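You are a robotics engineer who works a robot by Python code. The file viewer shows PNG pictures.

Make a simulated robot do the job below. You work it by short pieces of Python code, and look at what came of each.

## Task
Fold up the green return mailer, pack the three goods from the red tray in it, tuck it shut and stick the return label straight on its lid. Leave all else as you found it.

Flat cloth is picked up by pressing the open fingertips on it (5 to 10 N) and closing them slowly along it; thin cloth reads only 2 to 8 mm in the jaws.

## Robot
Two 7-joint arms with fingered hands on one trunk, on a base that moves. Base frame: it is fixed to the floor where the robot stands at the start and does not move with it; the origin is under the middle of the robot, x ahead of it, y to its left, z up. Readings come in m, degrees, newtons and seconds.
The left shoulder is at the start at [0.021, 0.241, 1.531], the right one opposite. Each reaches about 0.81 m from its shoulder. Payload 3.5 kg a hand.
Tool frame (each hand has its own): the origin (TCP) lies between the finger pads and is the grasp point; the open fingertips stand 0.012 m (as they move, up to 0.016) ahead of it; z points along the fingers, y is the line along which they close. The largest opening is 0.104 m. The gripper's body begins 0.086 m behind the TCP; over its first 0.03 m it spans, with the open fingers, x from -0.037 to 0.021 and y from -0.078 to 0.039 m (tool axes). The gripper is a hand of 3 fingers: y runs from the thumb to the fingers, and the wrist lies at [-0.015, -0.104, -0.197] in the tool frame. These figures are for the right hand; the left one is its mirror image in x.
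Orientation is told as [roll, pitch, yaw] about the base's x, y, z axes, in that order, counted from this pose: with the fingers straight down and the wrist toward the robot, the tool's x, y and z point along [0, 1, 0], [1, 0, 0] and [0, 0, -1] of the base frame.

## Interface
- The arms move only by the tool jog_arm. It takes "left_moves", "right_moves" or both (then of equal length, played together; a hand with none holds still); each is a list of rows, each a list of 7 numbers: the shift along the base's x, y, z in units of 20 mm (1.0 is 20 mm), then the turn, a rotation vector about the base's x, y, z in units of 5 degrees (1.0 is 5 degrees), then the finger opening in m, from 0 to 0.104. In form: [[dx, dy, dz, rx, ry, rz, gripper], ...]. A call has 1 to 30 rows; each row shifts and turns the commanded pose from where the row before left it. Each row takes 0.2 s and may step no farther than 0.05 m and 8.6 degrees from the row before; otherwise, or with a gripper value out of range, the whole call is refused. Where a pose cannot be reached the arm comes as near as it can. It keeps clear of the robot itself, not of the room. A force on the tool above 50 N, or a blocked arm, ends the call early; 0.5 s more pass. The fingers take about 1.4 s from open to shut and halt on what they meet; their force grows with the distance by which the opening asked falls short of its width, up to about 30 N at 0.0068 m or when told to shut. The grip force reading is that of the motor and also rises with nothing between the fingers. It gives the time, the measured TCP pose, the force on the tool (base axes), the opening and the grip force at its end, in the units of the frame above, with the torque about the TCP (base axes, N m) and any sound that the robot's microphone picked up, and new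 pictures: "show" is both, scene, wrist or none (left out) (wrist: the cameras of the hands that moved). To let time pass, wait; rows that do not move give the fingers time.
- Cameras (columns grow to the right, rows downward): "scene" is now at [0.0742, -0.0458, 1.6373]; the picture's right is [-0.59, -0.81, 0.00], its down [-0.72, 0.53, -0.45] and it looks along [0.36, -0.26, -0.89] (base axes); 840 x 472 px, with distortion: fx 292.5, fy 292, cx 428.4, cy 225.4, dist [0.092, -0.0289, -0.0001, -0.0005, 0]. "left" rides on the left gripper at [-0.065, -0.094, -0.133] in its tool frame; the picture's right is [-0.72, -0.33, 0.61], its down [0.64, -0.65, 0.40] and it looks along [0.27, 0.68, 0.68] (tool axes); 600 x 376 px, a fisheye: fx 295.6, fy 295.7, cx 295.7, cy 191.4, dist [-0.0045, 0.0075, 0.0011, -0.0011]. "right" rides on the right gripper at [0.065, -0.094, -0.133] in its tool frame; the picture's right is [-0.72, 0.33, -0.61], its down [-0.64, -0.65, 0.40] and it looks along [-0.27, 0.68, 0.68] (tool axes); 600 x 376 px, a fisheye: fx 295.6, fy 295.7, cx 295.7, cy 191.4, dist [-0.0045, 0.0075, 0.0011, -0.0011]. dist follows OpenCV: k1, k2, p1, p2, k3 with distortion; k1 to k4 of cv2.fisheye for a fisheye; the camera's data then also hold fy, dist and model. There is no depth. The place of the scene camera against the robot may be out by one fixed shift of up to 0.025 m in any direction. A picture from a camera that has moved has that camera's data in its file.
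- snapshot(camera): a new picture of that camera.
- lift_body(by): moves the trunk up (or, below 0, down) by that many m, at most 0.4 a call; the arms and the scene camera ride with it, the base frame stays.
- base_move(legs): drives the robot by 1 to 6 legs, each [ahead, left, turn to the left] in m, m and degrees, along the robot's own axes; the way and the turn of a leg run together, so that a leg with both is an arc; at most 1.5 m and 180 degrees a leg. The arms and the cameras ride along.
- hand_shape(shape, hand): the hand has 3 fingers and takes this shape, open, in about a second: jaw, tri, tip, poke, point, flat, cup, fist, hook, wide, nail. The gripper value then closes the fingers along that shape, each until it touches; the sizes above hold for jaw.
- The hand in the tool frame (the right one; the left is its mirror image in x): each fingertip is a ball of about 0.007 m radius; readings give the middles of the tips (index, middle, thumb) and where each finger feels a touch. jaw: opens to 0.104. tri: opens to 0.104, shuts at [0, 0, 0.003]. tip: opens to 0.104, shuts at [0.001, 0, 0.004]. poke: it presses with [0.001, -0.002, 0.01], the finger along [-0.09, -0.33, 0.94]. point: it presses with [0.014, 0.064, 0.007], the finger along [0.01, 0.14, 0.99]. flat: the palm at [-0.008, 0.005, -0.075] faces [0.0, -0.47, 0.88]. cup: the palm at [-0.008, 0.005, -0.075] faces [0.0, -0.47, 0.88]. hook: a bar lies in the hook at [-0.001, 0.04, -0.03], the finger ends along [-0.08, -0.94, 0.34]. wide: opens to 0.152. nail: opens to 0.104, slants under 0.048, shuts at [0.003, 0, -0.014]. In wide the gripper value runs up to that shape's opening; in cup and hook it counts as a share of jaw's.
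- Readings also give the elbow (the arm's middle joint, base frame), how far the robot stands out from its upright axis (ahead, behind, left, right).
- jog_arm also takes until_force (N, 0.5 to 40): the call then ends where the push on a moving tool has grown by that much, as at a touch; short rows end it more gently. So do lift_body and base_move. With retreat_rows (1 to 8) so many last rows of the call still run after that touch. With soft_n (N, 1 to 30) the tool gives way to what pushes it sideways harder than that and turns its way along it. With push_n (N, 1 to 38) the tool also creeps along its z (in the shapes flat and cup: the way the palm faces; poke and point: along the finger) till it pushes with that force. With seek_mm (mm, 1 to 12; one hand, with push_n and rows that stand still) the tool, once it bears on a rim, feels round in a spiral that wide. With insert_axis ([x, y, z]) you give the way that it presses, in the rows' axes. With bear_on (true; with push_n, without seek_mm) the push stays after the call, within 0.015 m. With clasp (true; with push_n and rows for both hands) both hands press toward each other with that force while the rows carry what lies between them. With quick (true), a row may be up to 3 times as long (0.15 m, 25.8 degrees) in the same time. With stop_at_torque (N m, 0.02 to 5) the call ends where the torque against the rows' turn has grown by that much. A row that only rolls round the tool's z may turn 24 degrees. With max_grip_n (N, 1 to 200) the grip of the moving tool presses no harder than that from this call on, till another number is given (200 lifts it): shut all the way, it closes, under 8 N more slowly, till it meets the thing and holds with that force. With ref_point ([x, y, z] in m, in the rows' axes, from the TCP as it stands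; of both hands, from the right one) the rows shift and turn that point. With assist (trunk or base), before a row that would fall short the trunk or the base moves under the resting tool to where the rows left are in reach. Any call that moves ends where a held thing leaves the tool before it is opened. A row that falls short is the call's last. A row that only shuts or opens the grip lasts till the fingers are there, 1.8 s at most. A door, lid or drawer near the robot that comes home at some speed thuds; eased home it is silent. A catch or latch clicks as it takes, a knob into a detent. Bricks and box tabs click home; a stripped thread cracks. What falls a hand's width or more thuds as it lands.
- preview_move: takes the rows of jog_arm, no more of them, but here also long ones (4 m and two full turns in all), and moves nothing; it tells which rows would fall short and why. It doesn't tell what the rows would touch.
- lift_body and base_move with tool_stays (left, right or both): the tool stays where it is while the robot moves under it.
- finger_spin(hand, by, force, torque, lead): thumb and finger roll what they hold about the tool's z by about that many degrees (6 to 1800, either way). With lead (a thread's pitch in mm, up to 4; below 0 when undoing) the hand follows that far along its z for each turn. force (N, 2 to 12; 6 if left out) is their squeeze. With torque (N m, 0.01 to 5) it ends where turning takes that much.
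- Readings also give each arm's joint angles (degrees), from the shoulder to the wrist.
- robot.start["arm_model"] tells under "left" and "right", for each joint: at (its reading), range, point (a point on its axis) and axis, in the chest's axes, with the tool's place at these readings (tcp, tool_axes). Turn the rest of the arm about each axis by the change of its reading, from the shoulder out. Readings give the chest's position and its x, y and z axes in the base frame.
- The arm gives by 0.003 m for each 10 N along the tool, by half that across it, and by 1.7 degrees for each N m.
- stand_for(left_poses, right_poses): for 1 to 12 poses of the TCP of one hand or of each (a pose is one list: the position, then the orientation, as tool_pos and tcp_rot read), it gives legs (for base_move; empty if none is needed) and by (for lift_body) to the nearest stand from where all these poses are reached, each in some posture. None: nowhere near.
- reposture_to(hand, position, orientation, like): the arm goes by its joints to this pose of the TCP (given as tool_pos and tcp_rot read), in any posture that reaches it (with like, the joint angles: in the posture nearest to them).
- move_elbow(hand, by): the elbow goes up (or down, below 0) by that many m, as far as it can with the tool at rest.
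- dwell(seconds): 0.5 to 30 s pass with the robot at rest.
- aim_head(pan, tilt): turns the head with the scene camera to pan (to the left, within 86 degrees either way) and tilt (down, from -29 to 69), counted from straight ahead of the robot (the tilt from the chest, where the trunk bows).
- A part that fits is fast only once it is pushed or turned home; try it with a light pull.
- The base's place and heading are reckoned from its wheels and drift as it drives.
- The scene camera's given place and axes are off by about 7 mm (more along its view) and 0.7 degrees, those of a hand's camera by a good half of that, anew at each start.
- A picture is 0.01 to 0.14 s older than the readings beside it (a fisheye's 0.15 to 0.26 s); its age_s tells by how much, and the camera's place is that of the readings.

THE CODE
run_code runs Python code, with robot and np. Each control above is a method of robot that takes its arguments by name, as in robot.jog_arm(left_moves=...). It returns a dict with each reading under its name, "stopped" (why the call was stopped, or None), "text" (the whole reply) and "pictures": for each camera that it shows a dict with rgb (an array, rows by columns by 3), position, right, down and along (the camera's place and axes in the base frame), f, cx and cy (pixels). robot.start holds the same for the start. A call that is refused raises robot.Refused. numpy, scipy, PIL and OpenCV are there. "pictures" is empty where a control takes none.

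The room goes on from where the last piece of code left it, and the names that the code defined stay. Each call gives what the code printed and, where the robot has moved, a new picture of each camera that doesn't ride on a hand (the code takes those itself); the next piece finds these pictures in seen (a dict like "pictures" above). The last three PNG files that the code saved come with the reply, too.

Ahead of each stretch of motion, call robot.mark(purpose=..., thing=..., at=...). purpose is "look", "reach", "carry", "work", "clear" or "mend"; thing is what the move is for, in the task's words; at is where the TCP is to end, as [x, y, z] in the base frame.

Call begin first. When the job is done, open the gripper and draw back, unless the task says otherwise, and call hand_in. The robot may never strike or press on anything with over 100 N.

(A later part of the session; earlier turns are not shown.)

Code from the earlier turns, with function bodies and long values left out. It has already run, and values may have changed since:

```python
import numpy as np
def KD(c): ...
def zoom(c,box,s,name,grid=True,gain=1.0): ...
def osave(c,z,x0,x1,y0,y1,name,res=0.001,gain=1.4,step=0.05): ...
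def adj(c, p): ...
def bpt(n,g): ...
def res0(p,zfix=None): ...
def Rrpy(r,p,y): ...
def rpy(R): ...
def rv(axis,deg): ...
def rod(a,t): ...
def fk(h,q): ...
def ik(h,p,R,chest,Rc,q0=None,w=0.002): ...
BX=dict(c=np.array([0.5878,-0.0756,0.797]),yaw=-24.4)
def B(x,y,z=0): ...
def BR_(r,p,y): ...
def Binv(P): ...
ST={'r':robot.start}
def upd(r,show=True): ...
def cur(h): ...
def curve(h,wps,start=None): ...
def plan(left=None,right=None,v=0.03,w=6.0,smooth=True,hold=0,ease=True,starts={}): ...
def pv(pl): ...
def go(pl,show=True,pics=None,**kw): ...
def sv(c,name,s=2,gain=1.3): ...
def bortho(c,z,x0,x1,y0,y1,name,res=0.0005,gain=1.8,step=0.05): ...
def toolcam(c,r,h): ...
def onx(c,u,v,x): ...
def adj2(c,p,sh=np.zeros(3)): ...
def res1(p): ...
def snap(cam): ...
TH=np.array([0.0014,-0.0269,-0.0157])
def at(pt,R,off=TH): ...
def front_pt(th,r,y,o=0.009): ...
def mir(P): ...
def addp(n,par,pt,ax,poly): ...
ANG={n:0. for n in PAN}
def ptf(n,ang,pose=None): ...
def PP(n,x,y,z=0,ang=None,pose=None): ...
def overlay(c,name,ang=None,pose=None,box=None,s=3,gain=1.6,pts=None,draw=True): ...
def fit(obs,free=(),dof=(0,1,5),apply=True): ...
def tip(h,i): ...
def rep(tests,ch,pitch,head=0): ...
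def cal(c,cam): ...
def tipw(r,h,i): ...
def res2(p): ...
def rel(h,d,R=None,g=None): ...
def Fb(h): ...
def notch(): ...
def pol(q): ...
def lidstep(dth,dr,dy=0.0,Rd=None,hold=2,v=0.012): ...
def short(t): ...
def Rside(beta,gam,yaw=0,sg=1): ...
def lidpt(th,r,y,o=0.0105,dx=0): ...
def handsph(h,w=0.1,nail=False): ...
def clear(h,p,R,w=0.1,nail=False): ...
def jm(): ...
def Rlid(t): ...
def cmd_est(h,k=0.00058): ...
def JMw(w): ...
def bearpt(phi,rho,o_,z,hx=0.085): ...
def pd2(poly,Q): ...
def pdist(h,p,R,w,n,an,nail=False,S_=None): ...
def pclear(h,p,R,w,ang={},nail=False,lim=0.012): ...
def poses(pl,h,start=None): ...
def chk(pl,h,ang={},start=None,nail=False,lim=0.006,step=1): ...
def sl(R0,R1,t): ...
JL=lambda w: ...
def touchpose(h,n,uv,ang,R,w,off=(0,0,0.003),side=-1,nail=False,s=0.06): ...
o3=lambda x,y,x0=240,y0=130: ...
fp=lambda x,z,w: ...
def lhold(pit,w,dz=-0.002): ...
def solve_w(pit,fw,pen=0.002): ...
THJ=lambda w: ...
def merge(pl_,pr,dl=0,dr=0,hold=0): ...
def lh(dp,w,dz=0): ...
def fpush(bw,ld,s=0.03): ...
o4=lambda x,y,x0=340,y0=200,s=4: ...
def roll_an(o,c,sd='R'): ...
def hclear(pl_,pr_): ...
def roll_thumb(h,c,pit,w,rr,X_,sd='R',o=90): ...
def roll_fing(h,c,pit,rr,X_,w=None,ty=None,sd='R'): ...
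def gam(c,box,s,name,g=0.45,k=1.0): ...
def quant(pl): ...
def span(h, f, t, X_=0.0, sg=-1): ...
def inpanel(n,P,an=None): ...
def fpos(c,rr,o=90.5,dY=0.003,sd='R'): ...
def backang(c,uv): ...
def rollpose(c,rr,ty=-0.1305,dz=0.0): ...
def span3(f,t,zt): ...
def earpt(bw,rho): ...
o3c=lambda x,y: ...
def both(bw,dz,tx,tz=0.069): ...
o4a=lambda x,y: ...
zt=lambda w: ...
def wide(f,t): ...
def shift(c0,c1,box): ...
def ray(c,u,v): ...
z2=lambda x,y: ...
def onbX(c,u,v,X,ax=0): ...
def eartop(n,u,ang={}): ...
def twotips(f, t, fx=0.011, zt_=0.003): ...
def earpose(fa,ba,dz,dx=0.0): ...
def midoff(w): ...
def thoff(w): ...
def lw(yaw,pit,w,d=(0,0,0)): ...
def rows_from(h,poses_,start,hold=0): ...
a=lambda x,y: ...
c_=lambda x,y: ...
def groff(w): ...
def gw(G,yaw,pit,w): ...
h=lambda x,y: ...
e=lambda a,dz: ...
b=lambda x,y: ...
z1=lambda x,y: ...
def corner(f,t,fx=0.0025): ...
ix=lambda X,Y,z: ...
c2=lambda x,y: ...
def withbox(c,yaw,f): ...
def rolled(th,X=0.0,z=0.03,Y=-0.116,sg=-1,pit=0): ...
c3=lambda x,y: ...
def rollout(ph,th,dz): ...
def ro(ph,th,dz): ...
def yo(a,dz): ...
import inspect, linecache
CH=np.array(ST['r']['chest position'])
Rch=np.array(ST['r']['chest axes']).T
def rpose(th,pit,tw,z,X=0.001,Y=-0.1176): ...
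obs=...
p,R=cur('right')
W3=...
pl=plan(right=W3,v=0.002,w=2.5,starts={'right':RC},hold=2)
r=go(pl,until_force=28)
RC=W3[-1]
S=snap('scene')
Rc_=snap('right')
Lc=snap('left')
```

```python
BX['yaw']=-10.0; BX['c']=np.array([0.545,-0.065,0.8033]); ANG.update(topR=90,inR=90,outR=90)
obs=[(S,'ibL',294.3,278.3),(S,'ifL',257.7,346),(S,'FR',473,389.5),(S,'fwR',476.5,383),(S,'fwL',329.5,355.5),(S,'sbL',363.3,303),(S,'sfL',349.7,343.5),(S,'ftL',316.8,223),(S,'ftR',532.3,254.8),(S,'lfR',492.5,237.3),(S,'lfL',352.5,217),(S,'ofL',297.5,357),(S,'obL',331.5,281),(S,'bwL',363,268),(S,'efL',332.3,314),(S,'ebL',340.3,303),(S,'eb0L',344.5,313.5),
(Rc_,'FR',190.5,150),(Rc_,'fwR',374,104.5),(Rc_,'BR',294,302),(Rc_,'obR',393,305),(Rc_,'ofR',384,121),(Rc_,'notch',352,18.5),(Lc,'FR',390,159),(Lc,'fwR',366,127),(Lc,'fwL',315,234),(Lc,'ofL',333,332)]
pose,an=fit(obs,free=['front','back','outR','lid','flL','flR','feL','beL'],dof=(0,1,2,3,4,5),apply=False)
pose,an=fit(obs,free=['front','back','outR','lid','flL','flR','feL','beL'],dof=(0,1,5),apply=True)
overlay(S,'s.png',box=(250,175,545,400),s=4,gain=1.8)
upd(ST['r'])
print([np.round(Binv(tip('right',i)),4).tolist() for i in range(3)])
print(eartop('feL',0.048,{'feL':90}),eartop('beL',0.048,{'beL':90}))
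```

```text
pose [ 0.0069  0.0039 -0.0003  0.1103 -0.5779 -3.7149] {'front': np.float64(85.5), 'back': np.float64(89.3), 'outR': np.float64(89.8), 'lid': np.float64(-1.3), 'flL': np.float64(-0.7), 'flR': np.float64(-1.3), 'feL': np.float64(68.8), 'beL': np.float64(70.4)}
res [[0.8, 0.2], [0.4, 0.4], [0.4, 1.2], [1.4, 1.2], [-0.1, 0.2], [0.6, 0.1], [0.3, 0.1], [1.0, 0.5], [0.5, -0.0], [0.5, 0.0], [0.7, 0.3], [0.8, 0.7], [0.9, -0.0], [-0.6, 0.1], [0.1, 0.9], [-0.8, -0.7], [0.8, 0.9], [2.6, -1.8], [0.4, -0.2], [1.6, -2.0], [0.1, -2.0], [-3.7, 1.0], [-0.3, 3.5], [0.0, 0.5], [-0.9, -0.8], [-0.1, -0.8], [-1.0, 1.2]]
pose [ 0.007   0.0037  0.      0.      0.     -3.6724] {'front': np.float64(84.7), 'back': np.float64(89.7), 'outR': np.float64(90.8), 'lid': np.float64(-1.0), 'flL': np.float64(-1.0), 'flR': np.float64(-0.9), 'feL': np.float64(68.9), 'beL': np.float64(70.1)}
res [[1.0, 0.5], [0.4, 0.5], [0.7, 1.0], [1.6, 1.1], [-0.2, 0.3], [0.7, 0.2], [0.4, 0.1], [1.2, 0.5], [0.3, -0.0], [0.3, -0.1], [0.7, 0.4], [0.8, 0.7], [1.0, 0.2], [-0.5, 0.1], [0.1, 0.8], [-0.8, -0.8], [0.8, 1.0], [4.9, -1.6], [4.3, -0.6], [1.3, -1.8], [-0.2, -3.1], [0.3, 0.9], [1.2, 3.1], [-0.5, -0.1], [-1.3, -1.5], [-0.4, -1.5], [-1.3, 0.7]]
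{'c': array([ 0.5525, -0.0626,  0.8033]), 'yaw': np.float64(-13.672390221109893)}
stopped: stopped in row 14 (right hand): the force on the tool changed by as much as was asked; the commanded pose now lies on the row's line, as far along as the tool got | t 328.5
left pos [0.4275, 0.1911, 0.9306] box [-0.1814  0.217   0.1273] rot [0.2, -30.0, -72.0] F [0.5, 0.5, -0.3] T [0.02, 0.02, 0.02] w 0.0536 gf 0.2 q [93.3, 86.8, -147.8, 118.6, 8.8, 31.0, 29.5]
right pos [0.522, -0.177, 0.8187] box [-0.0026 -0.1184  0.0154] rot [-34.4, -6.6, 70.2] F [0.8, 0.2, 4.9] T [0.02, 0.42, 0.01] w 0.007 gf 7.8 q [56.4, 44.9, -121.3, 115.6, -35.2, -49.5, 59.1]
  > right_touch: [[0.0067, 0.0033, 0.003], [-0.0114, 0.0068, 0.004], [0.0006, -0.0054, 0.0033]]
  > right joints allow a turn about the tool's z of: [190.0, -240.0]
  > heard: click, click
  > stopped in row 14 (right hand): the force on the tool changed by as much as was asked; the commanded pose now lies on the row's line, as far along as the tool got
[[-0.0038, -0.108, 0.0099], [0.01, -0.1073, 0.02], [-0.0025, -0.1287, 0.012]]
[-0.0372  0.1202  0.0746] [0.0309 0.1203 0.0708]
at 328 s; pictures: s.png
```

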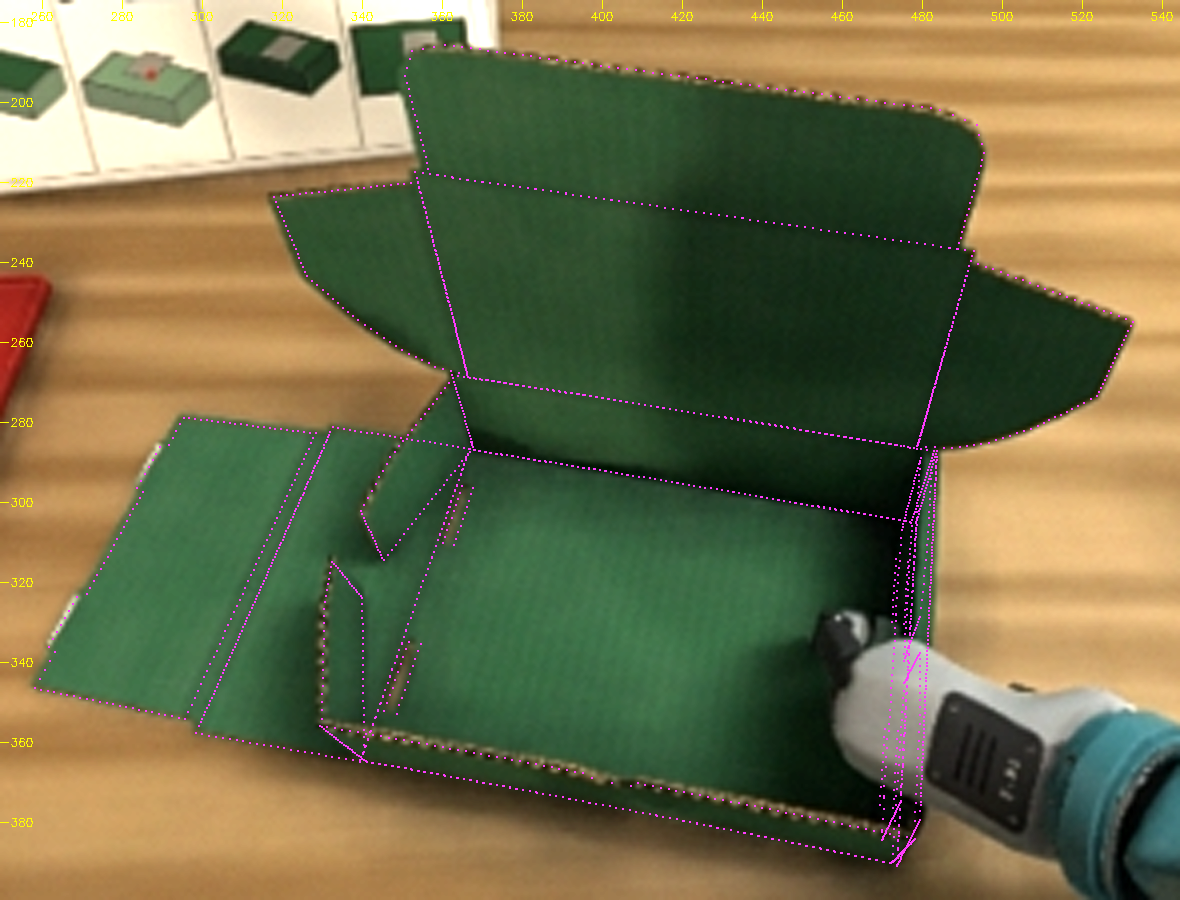

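```python
keys=[k for k in linecache.cache.keys() if k.startswith('code')]
keys=sorted(keys,key=lambda k:int(k[4:]))
print(keys[-1],len(keys))
idx=[k for k in keys if 'robot.mark' in ''.join(linecache.getlines(k))]
import re
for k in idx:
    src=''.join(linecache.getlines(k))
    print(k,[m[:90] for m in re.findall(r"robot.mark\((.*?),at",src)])
```

```text
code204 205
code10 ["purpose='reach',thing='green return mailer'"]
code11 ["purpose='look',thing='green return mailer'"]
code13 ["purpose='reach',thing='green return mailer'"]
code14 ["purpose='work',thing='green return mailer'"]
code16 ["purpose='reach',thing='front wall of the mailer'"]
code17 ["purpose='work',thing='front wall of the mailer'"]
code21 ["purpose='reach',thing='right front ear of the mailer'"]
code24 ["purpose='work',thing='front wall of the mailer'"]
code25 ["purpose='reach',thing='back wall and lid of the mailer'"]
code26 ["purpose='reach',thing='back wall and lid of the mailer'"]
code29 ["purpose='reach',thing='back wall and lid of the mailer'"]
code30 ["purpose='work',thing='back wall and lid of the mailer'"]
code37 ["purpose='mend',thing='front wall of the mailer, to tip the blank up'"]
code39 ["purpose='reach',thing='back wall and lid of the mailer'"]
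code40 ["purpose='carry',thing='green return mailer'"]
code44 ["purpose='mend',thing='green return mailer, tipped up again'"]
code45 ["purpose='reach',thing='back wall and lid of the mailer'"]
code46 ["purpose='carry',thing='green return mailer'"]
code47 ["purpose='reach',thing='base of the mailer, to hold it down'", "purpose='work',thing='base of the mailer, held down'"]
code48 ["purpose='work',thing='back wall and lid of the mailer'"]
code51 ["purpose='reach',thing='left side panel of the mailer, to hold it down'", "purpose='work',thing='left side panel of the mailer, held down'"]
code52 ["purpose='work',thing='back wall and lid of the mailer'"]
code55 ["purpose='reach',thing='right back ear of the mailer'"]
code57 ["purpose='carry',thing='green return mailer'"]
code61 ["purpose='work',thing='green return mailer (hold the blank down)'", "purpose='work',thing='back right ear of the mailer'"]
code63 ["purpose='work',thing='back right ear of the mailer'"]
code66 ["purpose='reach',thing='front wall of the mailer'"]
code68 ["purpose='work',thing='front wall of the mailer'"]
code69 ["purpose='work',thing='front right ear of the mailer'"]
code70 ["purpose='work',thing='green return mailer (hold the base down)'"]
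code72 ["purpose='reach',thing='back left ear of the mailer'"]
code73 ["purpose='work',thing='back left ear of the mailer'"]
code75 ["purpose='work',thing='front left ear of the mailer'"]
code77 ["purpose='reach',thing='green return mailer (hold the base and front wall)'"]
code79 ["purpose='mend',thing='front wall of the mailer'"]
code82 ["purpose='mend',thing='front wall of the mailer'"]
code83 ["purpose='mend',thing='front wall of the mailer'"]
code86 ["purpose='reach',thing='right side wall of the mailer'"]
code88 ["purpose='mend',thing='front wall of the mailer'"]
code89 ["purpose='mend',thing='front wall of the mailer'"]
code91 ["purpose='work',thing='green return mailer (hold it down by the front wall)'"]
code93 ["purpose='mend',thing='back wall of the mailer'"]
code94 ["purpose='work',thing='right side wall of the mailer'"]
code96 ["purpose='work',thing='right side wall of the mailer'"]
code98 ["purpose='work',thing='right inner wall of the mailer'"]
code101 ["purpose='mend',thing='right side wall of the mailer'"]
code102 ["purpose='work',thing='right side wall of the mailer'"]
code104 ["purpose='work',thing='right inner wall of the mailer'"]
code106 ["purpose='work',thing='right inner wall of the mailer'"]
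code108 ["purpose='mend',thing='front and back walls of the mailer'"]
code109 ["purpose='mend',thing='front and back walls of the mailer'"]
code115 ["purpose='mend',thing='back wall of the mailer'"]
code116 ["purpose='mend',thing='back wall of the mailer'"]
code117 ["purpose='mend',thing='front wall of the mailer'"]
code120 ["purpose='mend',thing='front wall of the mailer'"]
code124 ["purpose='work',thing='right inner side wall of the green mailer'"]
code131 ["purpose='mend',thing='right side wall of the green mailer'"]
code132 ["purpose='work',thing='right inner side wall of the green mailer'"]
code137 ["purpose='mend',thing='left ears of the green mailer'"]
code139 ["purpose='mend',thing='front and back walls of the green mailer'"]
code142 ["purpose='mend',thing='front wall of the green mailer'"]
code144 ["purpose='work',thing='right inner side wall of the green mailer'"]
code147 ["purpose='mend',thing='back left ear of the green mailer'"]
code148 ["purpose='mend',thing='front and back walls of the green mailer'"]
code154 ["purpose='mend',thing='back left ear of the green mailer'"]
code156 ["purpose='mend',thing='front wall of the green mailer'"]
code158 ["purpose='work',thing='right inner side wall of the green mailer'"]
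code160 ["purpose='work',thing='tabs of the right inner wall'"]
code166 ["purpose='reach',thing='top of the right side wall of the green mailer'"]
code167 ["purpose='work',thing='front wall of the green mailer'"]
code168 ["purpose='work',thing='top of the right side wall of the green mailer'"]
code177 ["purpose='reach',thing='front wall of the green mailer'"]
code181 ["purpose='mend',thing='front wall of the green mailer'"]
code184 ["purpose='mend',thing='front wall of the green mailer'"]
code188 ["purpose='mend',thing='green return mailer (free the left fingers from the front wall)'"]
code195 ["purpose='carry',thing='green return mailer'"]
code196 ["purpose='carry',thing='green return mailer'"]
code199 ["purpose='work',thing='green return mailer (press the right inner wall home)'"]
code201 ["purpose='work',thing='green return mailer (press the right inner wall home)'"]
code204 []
at 328 s; pictures: none, as the robot has not moved
```

```python
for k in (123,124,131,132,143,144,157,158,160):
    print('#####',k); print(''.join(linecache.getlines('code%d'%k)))
print(THJ(0.055),THJ(0.02),TH)
```

```text
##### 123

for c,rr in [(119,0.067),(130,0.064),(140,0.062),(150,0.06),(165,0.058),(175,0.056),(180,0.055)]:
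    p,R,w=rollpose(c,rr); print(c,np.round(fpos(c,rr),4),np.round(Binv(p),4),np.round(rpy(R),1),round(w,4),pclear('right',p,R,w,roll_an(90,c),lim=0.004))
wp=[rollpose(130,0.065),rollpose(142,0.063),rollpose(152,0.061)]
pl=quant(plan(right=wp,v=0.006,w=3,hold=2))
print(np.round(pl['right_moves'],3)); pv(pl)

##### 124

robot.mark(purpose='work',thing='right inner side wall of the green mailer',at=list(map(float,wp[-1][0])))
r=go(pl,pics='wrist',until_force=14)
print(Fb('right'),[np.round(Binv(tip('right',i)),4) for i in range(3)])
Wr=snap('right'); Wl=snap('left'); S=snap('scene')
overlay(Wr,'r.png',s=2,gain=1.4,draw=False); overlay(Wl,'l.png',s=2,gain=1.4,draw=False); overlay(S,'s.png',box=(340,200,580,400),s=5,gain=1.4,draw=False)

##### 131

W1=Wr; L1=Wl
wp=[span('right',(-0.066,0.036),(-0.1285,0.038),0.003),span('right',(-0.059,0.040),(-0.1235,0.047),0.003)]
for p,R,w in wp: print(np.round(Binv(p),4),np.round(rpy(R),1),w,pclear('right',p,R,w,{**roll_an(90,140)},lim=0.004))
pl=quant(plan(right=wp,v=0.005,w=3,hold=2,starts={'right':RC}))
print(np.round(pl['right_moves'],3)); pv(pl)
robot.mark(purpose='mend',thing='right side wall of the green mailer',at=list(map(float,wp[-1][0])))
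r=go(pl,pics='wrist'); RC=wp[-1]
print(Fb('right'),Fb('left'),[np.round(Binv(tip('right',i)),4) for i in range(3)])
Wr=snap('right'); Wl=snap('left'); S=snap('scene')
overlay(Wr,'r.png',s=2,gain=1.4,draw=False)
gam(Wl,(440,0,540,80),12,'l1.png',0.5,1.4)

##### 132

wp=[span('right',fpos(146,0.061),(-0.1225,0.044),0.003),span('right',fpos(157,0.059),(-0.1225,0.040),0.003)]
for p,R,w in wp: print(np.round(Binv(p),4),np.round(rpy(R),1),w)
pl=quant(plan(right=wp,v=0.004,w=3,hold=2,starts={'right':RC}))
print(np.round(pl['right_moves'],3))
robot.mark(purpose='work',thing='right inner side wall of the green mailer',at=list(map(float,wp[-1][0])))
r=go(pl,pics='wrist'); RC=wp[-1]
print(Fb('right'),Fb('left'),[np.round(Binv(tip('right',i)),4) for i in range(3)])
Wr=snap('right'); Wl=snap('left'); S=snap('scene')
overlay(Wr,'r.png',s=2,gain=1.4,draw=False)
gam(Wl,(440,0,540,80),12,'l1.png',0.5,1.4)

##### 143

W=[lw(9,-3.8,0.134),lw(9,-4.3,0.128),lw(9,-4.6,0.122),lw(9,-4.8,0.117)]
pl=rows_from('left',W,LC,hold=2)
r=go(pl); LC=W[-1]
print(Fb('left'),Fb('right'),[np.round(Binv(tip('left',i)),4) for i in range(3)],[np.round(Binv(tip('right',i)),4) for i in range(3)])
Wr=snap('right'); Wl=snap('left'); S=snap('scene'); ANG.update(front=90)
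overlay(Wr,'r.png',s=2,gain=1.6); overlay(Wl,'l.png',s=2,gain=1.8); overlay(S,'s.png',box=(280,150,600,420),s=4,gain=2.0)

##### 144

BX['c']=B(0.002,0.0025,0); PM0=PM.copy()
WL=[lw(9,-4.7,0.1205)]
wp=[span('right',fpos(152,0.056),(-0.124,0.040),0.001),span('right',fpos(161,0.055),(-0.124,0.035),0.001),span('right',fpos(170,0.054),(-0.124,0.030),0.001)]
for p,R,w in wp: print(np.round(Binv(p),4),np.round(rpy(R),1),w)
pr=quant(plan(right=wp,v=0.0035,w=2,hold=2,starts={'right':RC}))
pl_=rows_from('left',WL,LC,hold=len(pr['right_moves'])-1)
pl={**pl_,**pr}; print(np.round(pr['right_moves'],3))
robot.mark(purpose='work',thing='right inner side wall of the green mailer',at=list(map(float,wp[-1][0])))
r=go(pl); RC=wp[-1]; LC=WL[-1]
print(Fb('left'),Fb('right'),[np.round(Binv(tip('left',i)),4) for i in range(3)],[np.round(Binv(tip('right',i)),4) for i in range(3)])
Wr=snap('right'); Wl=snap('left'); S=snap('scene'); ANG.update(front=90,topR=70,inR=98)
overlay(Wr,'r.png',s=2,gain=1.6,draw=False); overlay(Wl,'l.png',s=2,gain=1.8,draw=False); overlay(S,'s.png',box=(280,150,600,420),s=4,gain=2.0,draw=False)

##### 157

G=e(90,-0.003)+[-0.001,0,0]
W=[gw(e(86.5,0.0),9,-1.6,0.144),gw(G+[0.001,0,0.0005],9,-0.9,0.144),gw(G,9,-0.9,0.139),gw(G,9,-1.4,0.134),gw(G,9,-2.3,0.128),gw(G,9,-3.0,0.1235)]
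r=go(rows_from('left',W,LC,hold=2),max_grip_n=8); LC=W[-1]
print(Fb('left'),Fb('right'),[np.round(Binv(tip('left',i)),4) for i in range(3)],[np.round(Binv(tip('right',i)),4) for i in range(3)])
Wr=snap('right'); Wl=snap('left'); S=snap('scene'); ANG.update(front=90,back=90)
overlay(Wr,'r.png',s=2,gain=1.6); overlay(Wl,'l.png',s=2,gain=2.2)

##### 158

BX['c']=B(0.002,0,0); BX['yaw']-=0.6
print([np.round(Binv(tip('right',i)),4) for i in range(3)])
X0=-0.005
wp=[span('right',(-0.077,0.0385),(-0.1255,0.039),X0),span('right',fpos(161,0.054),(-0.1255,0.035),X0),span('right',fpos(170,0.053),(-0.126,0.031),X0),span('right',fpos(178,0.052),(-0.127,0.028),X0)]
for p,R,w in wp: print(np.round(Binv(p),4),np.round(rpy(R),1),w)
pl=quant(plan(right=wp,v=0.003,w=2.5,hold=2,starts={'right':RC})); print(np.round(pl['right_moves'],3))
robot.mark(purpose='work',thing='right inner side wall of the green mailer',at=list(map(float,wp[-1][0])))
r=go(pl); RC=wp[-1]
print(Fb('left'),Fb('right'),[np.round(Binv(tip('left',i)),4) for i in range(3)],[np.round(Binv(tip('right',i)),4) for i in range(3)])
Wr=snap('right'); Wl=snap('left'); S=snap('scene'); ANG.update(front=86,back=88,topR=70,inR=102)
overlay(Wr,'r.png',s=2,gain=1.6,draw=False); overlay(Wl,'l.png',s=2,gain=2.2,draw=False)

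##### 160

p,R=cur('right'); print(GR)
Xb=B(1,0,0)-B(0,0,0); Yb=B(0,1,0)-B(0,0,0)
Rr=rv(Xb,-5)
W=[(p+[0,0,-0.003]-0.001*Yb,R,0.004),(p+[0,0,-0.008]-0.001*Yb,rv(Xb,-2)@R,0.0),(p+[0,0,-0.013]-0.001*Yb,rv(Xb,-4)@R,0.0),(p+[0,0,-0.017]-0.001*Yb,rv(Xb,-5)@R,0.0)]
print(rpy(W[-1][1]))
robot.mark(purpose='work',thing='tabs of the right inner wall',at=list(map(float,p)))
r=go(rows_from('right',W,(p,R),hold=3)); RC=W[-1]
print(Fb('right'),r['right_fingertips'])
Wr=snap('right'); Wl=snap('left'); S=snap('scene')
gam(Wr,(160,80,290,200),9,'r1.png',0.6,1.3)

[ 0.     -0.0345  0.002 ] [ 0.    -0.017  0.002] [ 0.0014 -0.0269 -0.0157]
at 328 s; pictures: none, as the robot has not moved
```

```python
st=cmd_est('right')
def rp(th,pit,yw,X,Y,z,w):
    Yb=B(0,1,0)-B(0,0,0); return (B(X,Y,z),rv(Yb,-th)@BR_(0,pit,yw),w)
W=[rp(34,-7,82,-0.003,-0.1184,0.023,0.026),rp(20,-3,76,-0.008,-0.118,0.07,0.042),rp(8,0,52,-0.035,-0.098,0.112,0.042),rp(0,0,12,-0.079,-0.04,0.108,0.042),rp(0,0,0,-0.084,-0.031,0.08,0.042),rp(0,0,0,-0.0825,-0.031,0.047,0.036)]
pl=quant(plan(right=W,v=[0.005,0.018,0.025,0.025,0.018,0.012],w=6.5,starts={'right':st},hold=1)); pv(pl)
chk(pl,'right',start=st,lim=0.005)
CT=(0.528,-0.115); YT=22.0
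def hookpose(X=-0.04,Y=0.30,z=-0.014,pit=-40,w=0.055):
    R=BR_(0,pit,-90); return (at(B(X,Y,z),R,THJ(w)),R,w)
P,R,w_=withbox(CT,YT,hookpose); print(P,rpy(R),clear('left',P,R,0.055))
q,e_,er,pts=ik('left',P,R,CH,Rch,ST['r']['left_joint angles']); print(np.round(q),e_)
P,R,w_=withbox(CT,YT,lambda:hookpose(Y=0.262)); print(P,clear('left',P,R,0.055),withbox(CT,YT,lambda:B(-0.04,0.262)))
```

```text
22 rows: right hand would fall short: row 14, 15, 16, 17, 18 (row 14: the arm would meet the robot's body; short by 0.012 m and 6.0 degrees; the last pose is in reach with the trunk moved by 0.05 m; with assist the robot looks for a place from which the rows are in reach)
right fingertips at the last pose, as now bent (base frame): [[0.475, -0.071, 0.847], [0.474, -0.088, 0.847], [0.456, -0.072, 0.848]]
   0 [-0.002 -0.118  0.014] 0.007 {'base': (0.0026, 50), 'feR': (0.0004, 40), 'beR': (0.0022, 60), 'outR': (-0.0034, 40), 'topR': (-0.0062, 17), 'inR': (-0.0055, 60), 'table': 0.005}
   1 [-0.003 -0.118  0.019] 0.02 {'outR': (0.0027, 17), 'topR': (-0.0019, 17), 'inR': (0.0001, 18), 'table': 0.009}
[0.3879 0.1249 0.813 ] [ -0. -40. -68.] {'table': 0.025}
[  44.   59. -125.   96.   48.   50.  -16.] 1.015334775084818e-05
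[0.4022 0.0896 0.813 ] {'table': 0.011} [0.3928 0.1129 0.8033]
at 328 s; pictures: scene
```

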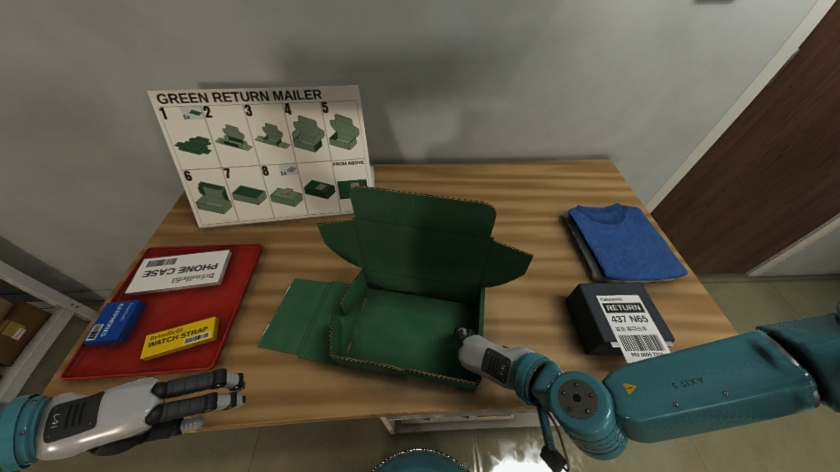

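```python
def fw(lean,yw,X,Y,z,w,pit=0):
    Xb=B(1,0,0)-B(0,0,0); return (B(X,Y,z),rv(Xb,lean)@BR_(0,pit,yw),w)
for lean,pit in [(15,0),(20,5),(25,0)]:
    W=[rp(34,-7,82,-0.003,-0.1184,0.023,0.026),rp(20,-3,76,-0.008,-0.118,0.07,0.042),fw(lean*0.5,54,-0.035,-0.10,0.112,0.042),fw(lean,14,-0.079,-0.052,0.108,0.042,pit),fw(lean,0,-0.084,-0.04,0.08,0.042,pit),fw(lean,0,-0.0825,-0.032,0.047,0.036,pit)]
    pl=quant(plan(right=W,v=[0.005,0.018,0.025,0.025,0.018,0.012],w=6.5,starts={'right':st},hold=1)); print(lean,pit,np.round(Binv(W[-1][0]+W[-1][1]@[-0.015,-0.104,-0.197]),3)); pv(pl)
    chk(pl,'right',start=st,lim=0.005)
```

```text
15 0 [-0.186 -0.097  0.233]
23 rows: right hand would fall short: row 15, 16, 17 (row 15: the arm would meet the robot's body; short by 0.003 m and 2.0 degrees; the last pose is in reach with the trunk moved by 0.05 m; with assist the robot looks for a place from which the rows are in reach)
right fingertips at the last pose, as now bent (base frame): [[0.475, -0.071, 0.849], [0.474, -0.087, 0.845], [0.455, -0.072, 0.849]]
   0 [-0.002 -0.118  0.014] 0.007 {'base': (0.0026, 50), 'feR': (0.0004, 40), 'beR': (0.0022, 60), 'outR': (-0.0034, 40), 'topR': (-0.0062, 17), 'inR': (-0.0055, 60), 'table': 0.005}
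   1 [-0.003 -0.118  0.019] 0.02 {'outR': (0.0027, 17), 'topR': (-0.0019, 17), 'inR': (0.0001, 18), 'table': 0.009}
20 5 [-0.169 -0.116  0.235]
23 rows: right hand would fall short: row 18, 19 (row 18: the arm would meet the robot's body; short by 0.003 m and 1.0 degrees; another posture of the arm reaches the last pose; with assist the robot looks for a place from which the rows are in reach)
right fingertips at the last pose, as now bent (base frame): [[0.475, -0.07, 0.849], [0.474, -0.086, 0.843], [0.455, -0.072, 0.849]]
   0 [-0.002 -0.118  0.014] 0.007 {'base': (0.0026, 50), 'feR': (0.0004, 40), 'beR': (0.0023, 60), 'outR': (-0.0034, 40), 'topR': (-0.0062, 17), 'inR': (-0.0055, 60), 'table': 0.005}
   1 [-0.003 -0.118  0.02 ] 0.02 {'outR': (0.0028, 17), 'topR': (-0.0018, 17), 'inR': (0.0002, 18), 'table': 0.009}
25 0 [-0.186 -0.129  0.219]
24 rows: right hand would fall short: row 17, 18 (row 17: the arm would meet the robot's body; short by 0.008 m and 6.0 degrees; another posture of the arm reaches the last pose; with assist the robot looks for a place from which the rows are in reach)
right fingertips at the last pose, as now bent (base frame): [[0.475, -0.07, 0.85], [0.474, -0.086, 0.843], [0.455, -0.072, 0.848]]
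   0 [-0.002 -0.118  0.014] 0.006 {'base': (0.0026, 50), 'feR': (0.0004, 40), 'beR': (0.0022, 60), 'outR': (-0.0035, 40), 'topR': (-0.0062, 17), 'inR': (-0.0056, 60), 'table': 0.005}
   1 [-0.003 -0.118  0.019] 0.019 {'outR': (0.0026, 17), 'topR': (-0.0022, 17), 'inR': (0.0, 18), 'table': 0.009}
at 328 s; pictures: scene
```

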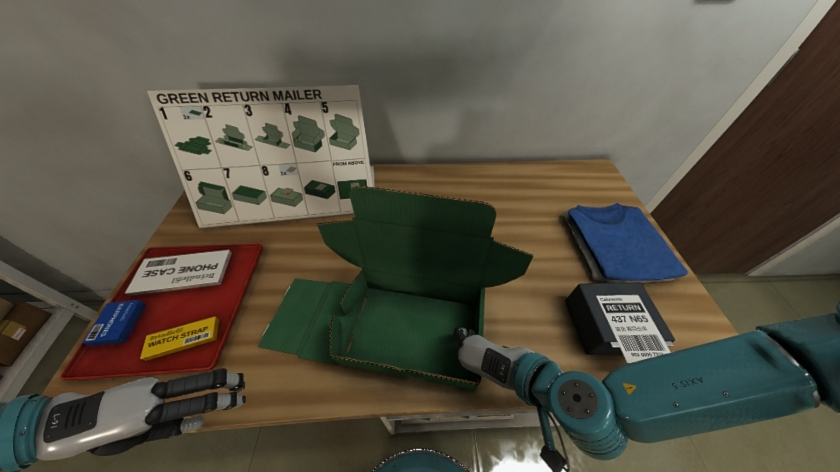

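```python
lean=15
W=[rp(34,-7,82,-0.003,-0.1184,0.023,0.026),rp(20,-3,76,-0.008,-0.118,0.07,0.044),fw(7,58,-0.033,-0.10,0.11,0.044),fw(lean,30,-0.078,-0.054,0.104,0.044,2),fw(lean,14,-0.084,-0.04,0.075,0.044,2),fw(lean,2,-0.0825,-0.032,0.047,0.036,2)]
pl=quant(plan(right=W,v=[0.005,0.018,0.025,0.025,0.016,0.012],w=6.5,starts={'right':st},hold=1)); r_=pv(pl)
chk(pl,'right',start=st,lim=0.007)
```

```text
21 rows: right hand would fall short: row 15 (row 15: the arm would meet the robot's body; short by 0.008 m and 5.0 degrees; another posture of the arm reaches the last pose; with assist the robot looks for a place from which the rows are in reach)
right fingertips at the last pose, as now bent (base frame): [[0.475, -0.07, 0.848], [0.474, -0.087, 0.844], [0.455, -0.073, 0.848]]
   0 [-0.002 -0.118  0.014] 0.006 {'base': (0.0026, 50), 'feR': (0.0004, 40), 'beR': (0.0022, 60), 'outR': (-0.0035, 40), 'topR': (-0.0062, 17), 'inR': (-0.0056, 60), 'table': 0.005}
   1 [-0.003 -0.118  0.019] 0.019 {'feR': (0.0051, 17), 'outR': (0.0026, 17), 'topR': (-0.0021, 17), 'inR': (0.0, 18), 'table': 0.009}
   2 [-0.003 -0.118  0.028] 0.029 {'inR': (0.0054, 60)}
at 328 s; pictures: scene
```

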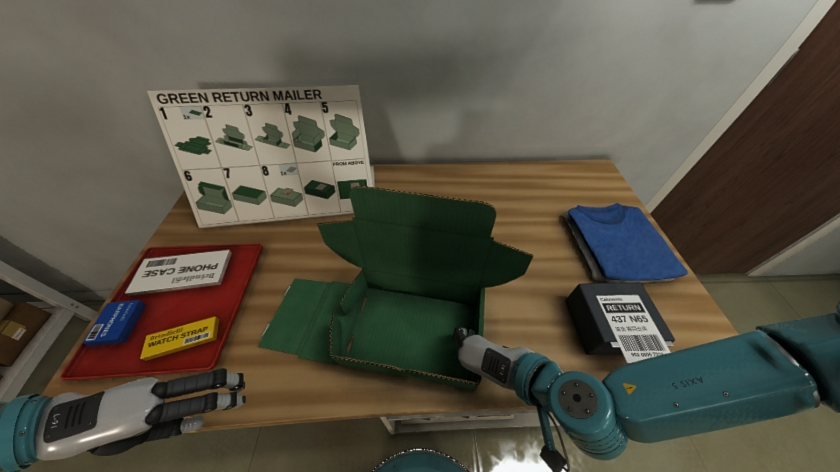

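```python
W=[rp(33,-6,80,-0.003,-0.1184,0.028,0.04)]
pl=quant(plan(right=W,v=0.004,w=3,starts={'right':st})); print(np.round(pl['right_moves'],3))
robot.mark(purpose='clear',thing='green return mailer (right wall)',at=[float(x) for x in W[-1][0]+[0,0,0.06]])
r=go(pl,show=False); print(r['right_fingertips'],r.get('right_touch'),r['right_contact_force'])
r=upd(robot.lift_body(by=0.06)); print(r['chest position'],r['chest axes'])
CH=np.array(ST['r']['chest position']); Rch=np.array(ST['r']['chest axes']).T
S=snap('scene'); Rc_=snap('right')
overlay(S,'s.png',box=(250,175,545,400),s=4,gain=1.8); overlay(Rc_,'r.png',s=2)
lean=15
W=[fw(5,60,-0.03,-0.102,0.112,0.044),fw(lean,26,-0.078,-0.054,0.106,0.044,0),fw(lean,8,-0.084,-0.04,0.078,0.044,0),fw(lean,0,-0.0825,-0.032,0.047,0.036,0)]
pl=quant(plan(right=W,v=[0.018,0.025,0.016,0.012],w=6.5,hold=1)); r_=pv(pl); chk(pl,'right',lim=0.007)
```

```text
[[-0.006  0.001  0.092  0.103  0.019  0.031  0.005]
 [-0.012  0.003  0.184  0.206  0.039  0.062  0.015]
 [-0.012  0.003  0.184  0.206  0.039  0.062  0.025]
 [-0.012  0.003  0.184  0.206  0.039  0.062  0.035]
 [-0.006  0.001  0.092  0.103  0.019  0.031  0.04 ]]
[[0.0066, 0.0264, 0.0037], [-0.0109, 0.027, 0.0041], [0.0002, -0.0281, 0.0032]] None [0.0, -0.4, 0.9]
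stopped: None | t 331.2
left pos [0.4299, 0.1907, 0.991] box [-0.179   0.2172  0.1877] rot [0.1, -30.0, -72.0] F [1.1, 0.0, 0.9] T [0.01, 0.01, 0.0] w 0.0536 gf 0.2 q [45.8, 86.8, -99.0, 116.9, 2.3, 31.0, 36.6]
right pos [0.5214, -0.1779, 0.8914] box [-0.003  -0.1194  0.0881] rot [-33.0, -10.3, 71.1] F [-1.0, -0.3, -0.9] T [-0.03, -0.01, 0.0] w 0.0397 gf 0.1 q [18.2, 50.7, -73.5, 115.7, -23.3, -29.9, 25.9]
[0.1941, -0.0499, 1.3563] [[0.9992, 0.0023, -0.0391], [-0.0023, 1.0, 0.0], [0.0391, 0.0001, 0.9992]]
20 rows: every row is in reach
right fingertips at the last pose, as now bent (base frame): [[0.492, -0.074, 0.849], [0.489, -0.09, 0.844], [0.437, -0.067, 0.848]]
at 331 s; pictures: scene, s.png, r.png
```

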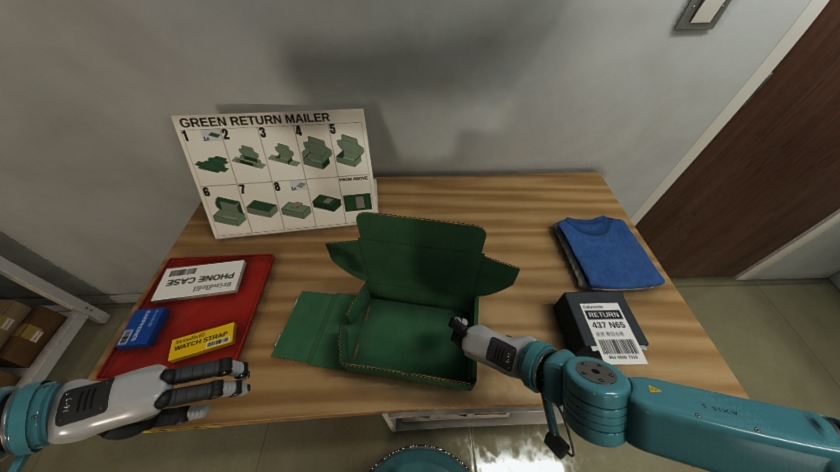

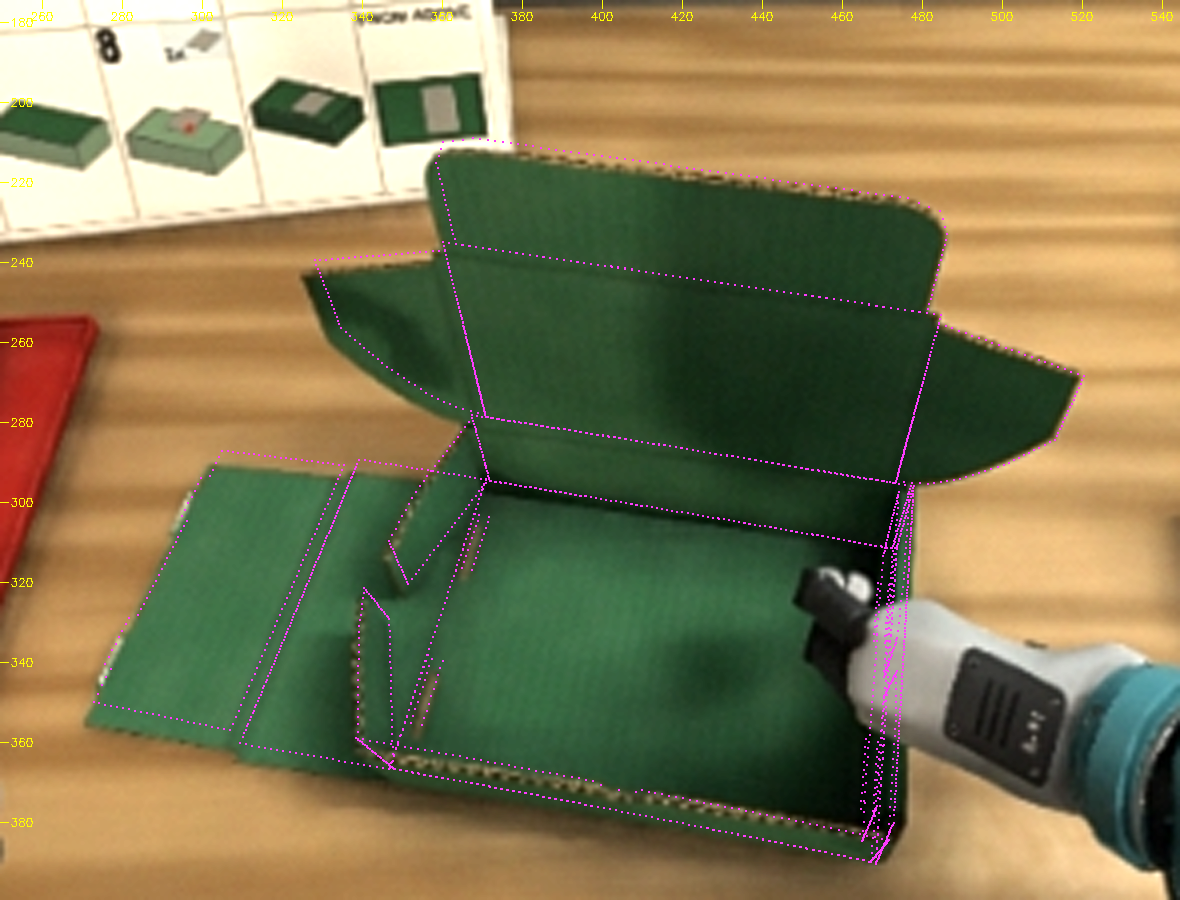

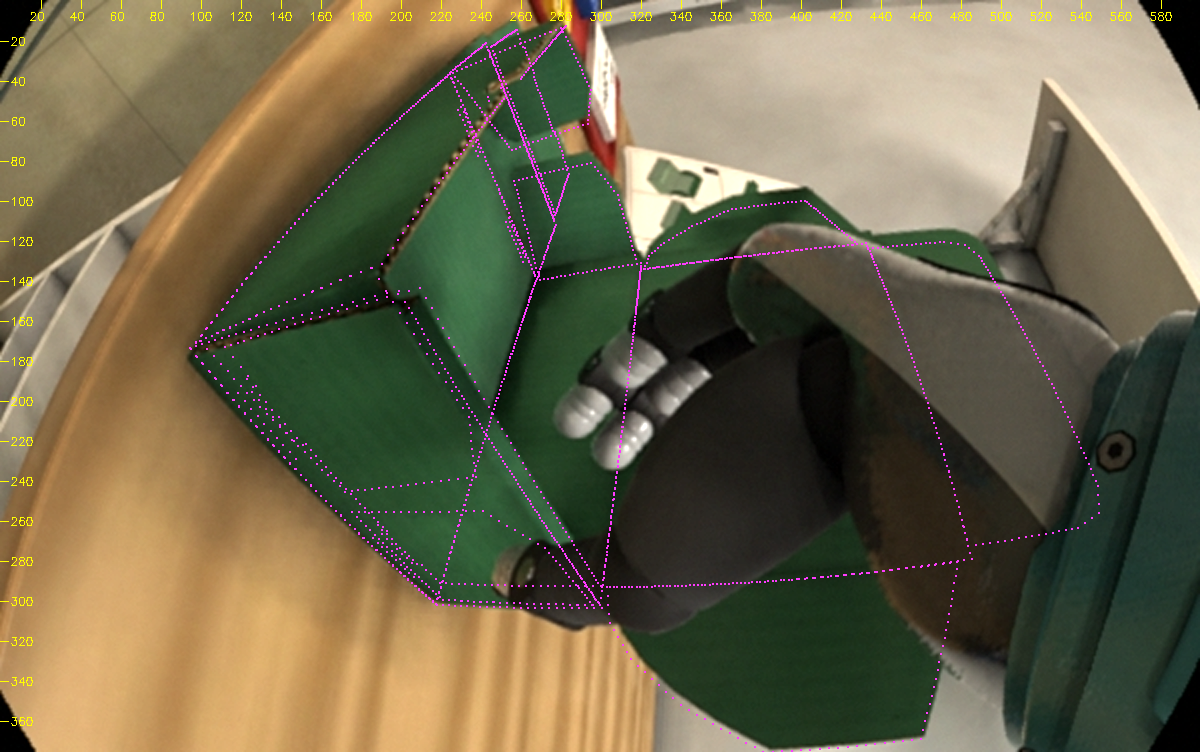

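```python
fit([(S,'ibL',302,290.5),(S,'ifL',270.3,355.5),(S,'ftL',324.8,243.3),(S,'ftR',519.5,269),(S,'fwL',339.5,363),(S,'FR',471.5,390),(Rc_,'FR',94,177),(Rc_,'BR',215,301),(Rc_,'fwR',191,137)],free=['front'])
W=[fw(5,60,-0.03,-0.102,0.112,0.044),fw(lean,26,-0.078,-0.054,0.106,0.044,0),fw(lean,8,-0.084,-0.04,0.078,0.044,0),fw(lean,0,-0.0835,-0.032,0.047,0.026,0)]
pl=quant(plan(right=W,v=[0.018,0.025,0.016,0.012],w=6.5,hold=0)); r_=pv(pl); chk(pl,'right',lim=0.005)
pl['right_moves']+=[[0]*6+[0.0]]
robot.mark(purpose='reach',thing='front wall of the green return mailer',at=[float(x) for x in W[-1][0]])
r=go(pl,max_grip_n=200); RC=(W[-1][0],W[-1][1],0.0)
print(r['right_fingertips'],Fb('right'))
S=snap('scene'); Rc_=snap('right')
overlay(S,'s.png',box=(250,175,545,400),s=4,gain=1.8); overlay(Rc_,'r.png',s=2)
```

```text
pose [-0.003  -0.0002  0.      0.      0.      1.5416] {'front': np.float64(85.7)}
res [[0.3, 0.5], [0.7, 0.1], [0.6, -0.6], [-0.3, -1.5], [-0.7, -1.0], [-2.0, 0.2], [-1.0, -0.1], [2.9, -1.4], [-0.9, 0.3]]
{'c': array([ 0.5495, -0.0621,  0.8033]), 'yaw': np.float64(-12.130783449873649)}
19 rows: every row is in reach
right fingertips at the last pose, as now bent (base frame): [[0.488, -0.074, 0.849], [0.486, -0.091, 0.844], [0.433, -0.069, 0.848]]
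stopped: None | t 337.2
left pos [0.429, 0.1902, 0.992] box [-0.1708  0.2213  0.1887] rot [0.2, -30.0, -72.0] F [0.5, -0.8, -0.6] T [-0.01, -0.01, -0.03] w 0.0536 gf 0.0 q [45.9, 86.9, -99.2, 117.1, 2.3, 31.0, 36.5]
right pos [0.4623, -0.0748, 0.8513] box [-0.0826 -0.0307  0.048 ] rot [15.2, -0.3, -12.0] F [-0.5, -0.1, 0.3] T [-0.03, -0.08, 0.04] w 0.0006 gf 30.1 q [-2.6, 17.6, -58.6, 108.6, -28.7, -68.4, 83.7]
  > right_touch: [[0.0061, 0.0004, 0.0037], [-0.0123, 0.0023, 0.0028], [0.0, -0.0024, 0.0021]]
  > right joints allow a turn about the tool's z of: [40.0, -350.0]
[[0.0072, 0.0059, 0.0037], [-0.0117, 0.0079, 0.0029], [-0.0005, -0.0061, 0.0019]] [-0.4678 -0.2028  0.3   ]
at 337 s; pictures: scene, s.png, r.png
```

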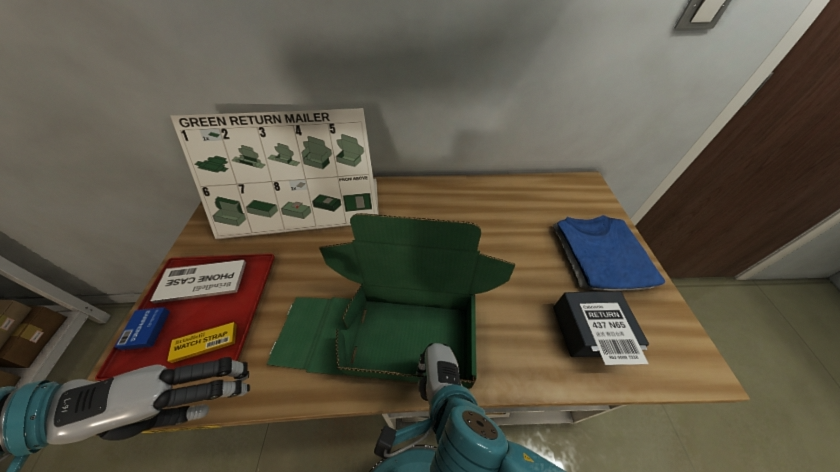

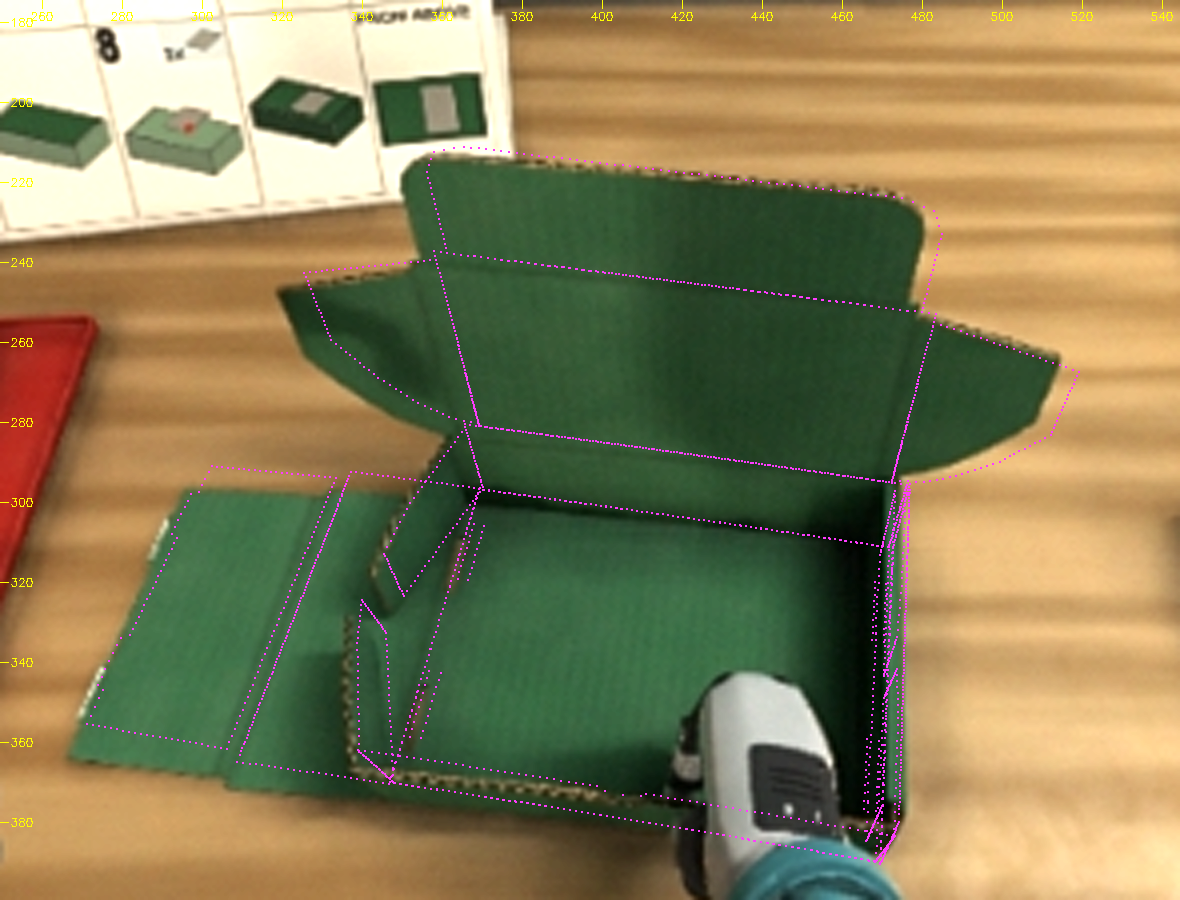

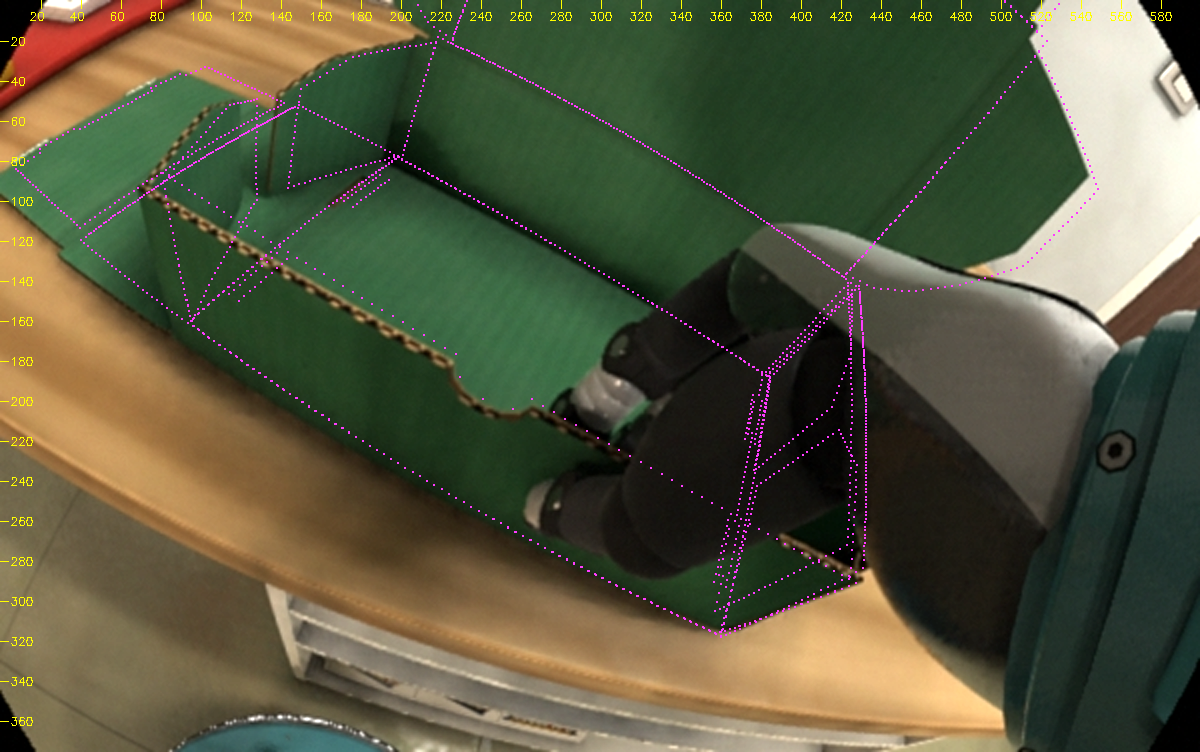

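```python
p0,R0,_=RC
WR=[(np.array([0.4635,-0.125,p0[2]]),rv([0,0,1],16)@R0,0.0),(np.array([0.463,-0.174,p0[2]]),rv([0,0,1],35)@R0,0.0)]
prh=withbox(CT,YT,lambda:hookpose(X=-0.042,Y=0.315,z=0.03))
WL=[((cur('left')[0]+prh[0])/2+[0,0.005,0],sl(cur('left')[1],prh[1],0.5),0.055),prh]
pl=quant(plan(left=WL,right=WR,v=0.012,w=3,starts={'right':RC},hold=1)); pv(pl)
robot.mark(purpose='carry',thing='green return mailer',at=[float(x) for x in WR[-1][0]])
r=go(pl); RC=WR[-1]; LC=WL[-1]
print(r['right_fingertips'],Fb('right'))
S=snap('scene'); Rc_=snap('right'); Lc=snap('left')
zoom(S,(290,200,560,440),4,'s.png',gain=1.6); zoom(Rc_,(0,0,600,376),2,'r.png',gain=1.5); zoom(Lc,(0,0,600,376),2,'l.png',gain=1.5)
```

```text
15 rows: every row is in reach
left fingertips at the last pose, as now bent (base frame): [[0.384, 0.11, 0.875], [0.4, 0.116, 0.875], [0.369, 0.162, 0.831]]
right fingertips at the last pose, as now bent (base frame): [[0.465, -0.165, 0.85], [0.474, -0.181, 0.845], [0.458, -0.176, 0.849]]
stopped: None | t 340.9
left pos [0.3782, 0.1387, 0.8572] box [-0.2097  0.1603  0.0539] rot [0.2, -40.0, -68.0] F [-0.9, -0.3, 0.0] T [-0.01, 0.02, 0.01] w 0.0536 gf 0.0 q [16.5, 61.7, -90.8, 89.8, 25.3, 46.0, 0.9]
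right pos [0.4635, -0.1746, 0.8518] box [-0.0604 -0.1281  0.0485] rot [15.0, -0.3, 22.8] F [-0.4, -0.4, -0.8] T [0.06, -0.03, -0.04] w 0.0007 gf 29.9 q [11.8, 48.8, -65.5, 114.0, 6.0, -37.7, 59.1]
  > right_touch: [[0.0066, 0.0008, 0.0038], [-0.0114, 0.0025, 0.0035], [0.0012, -0.002, 0.0022]]
  > left joints allow a turn about the tool's z of: [190.0, -130.0]
  > right joints allow a turn about the tool's z of: [110.0, -310.0]
[[0.0068, 0.005, 0.0042], [-0.0105, 0.0062, 0.0032], [-0.0005, -0.0061, 0.0019]] [-0.307  -0.4751 -0.8   ]
at 341 s; pictures: scene, s.png, r.png, l.png
```

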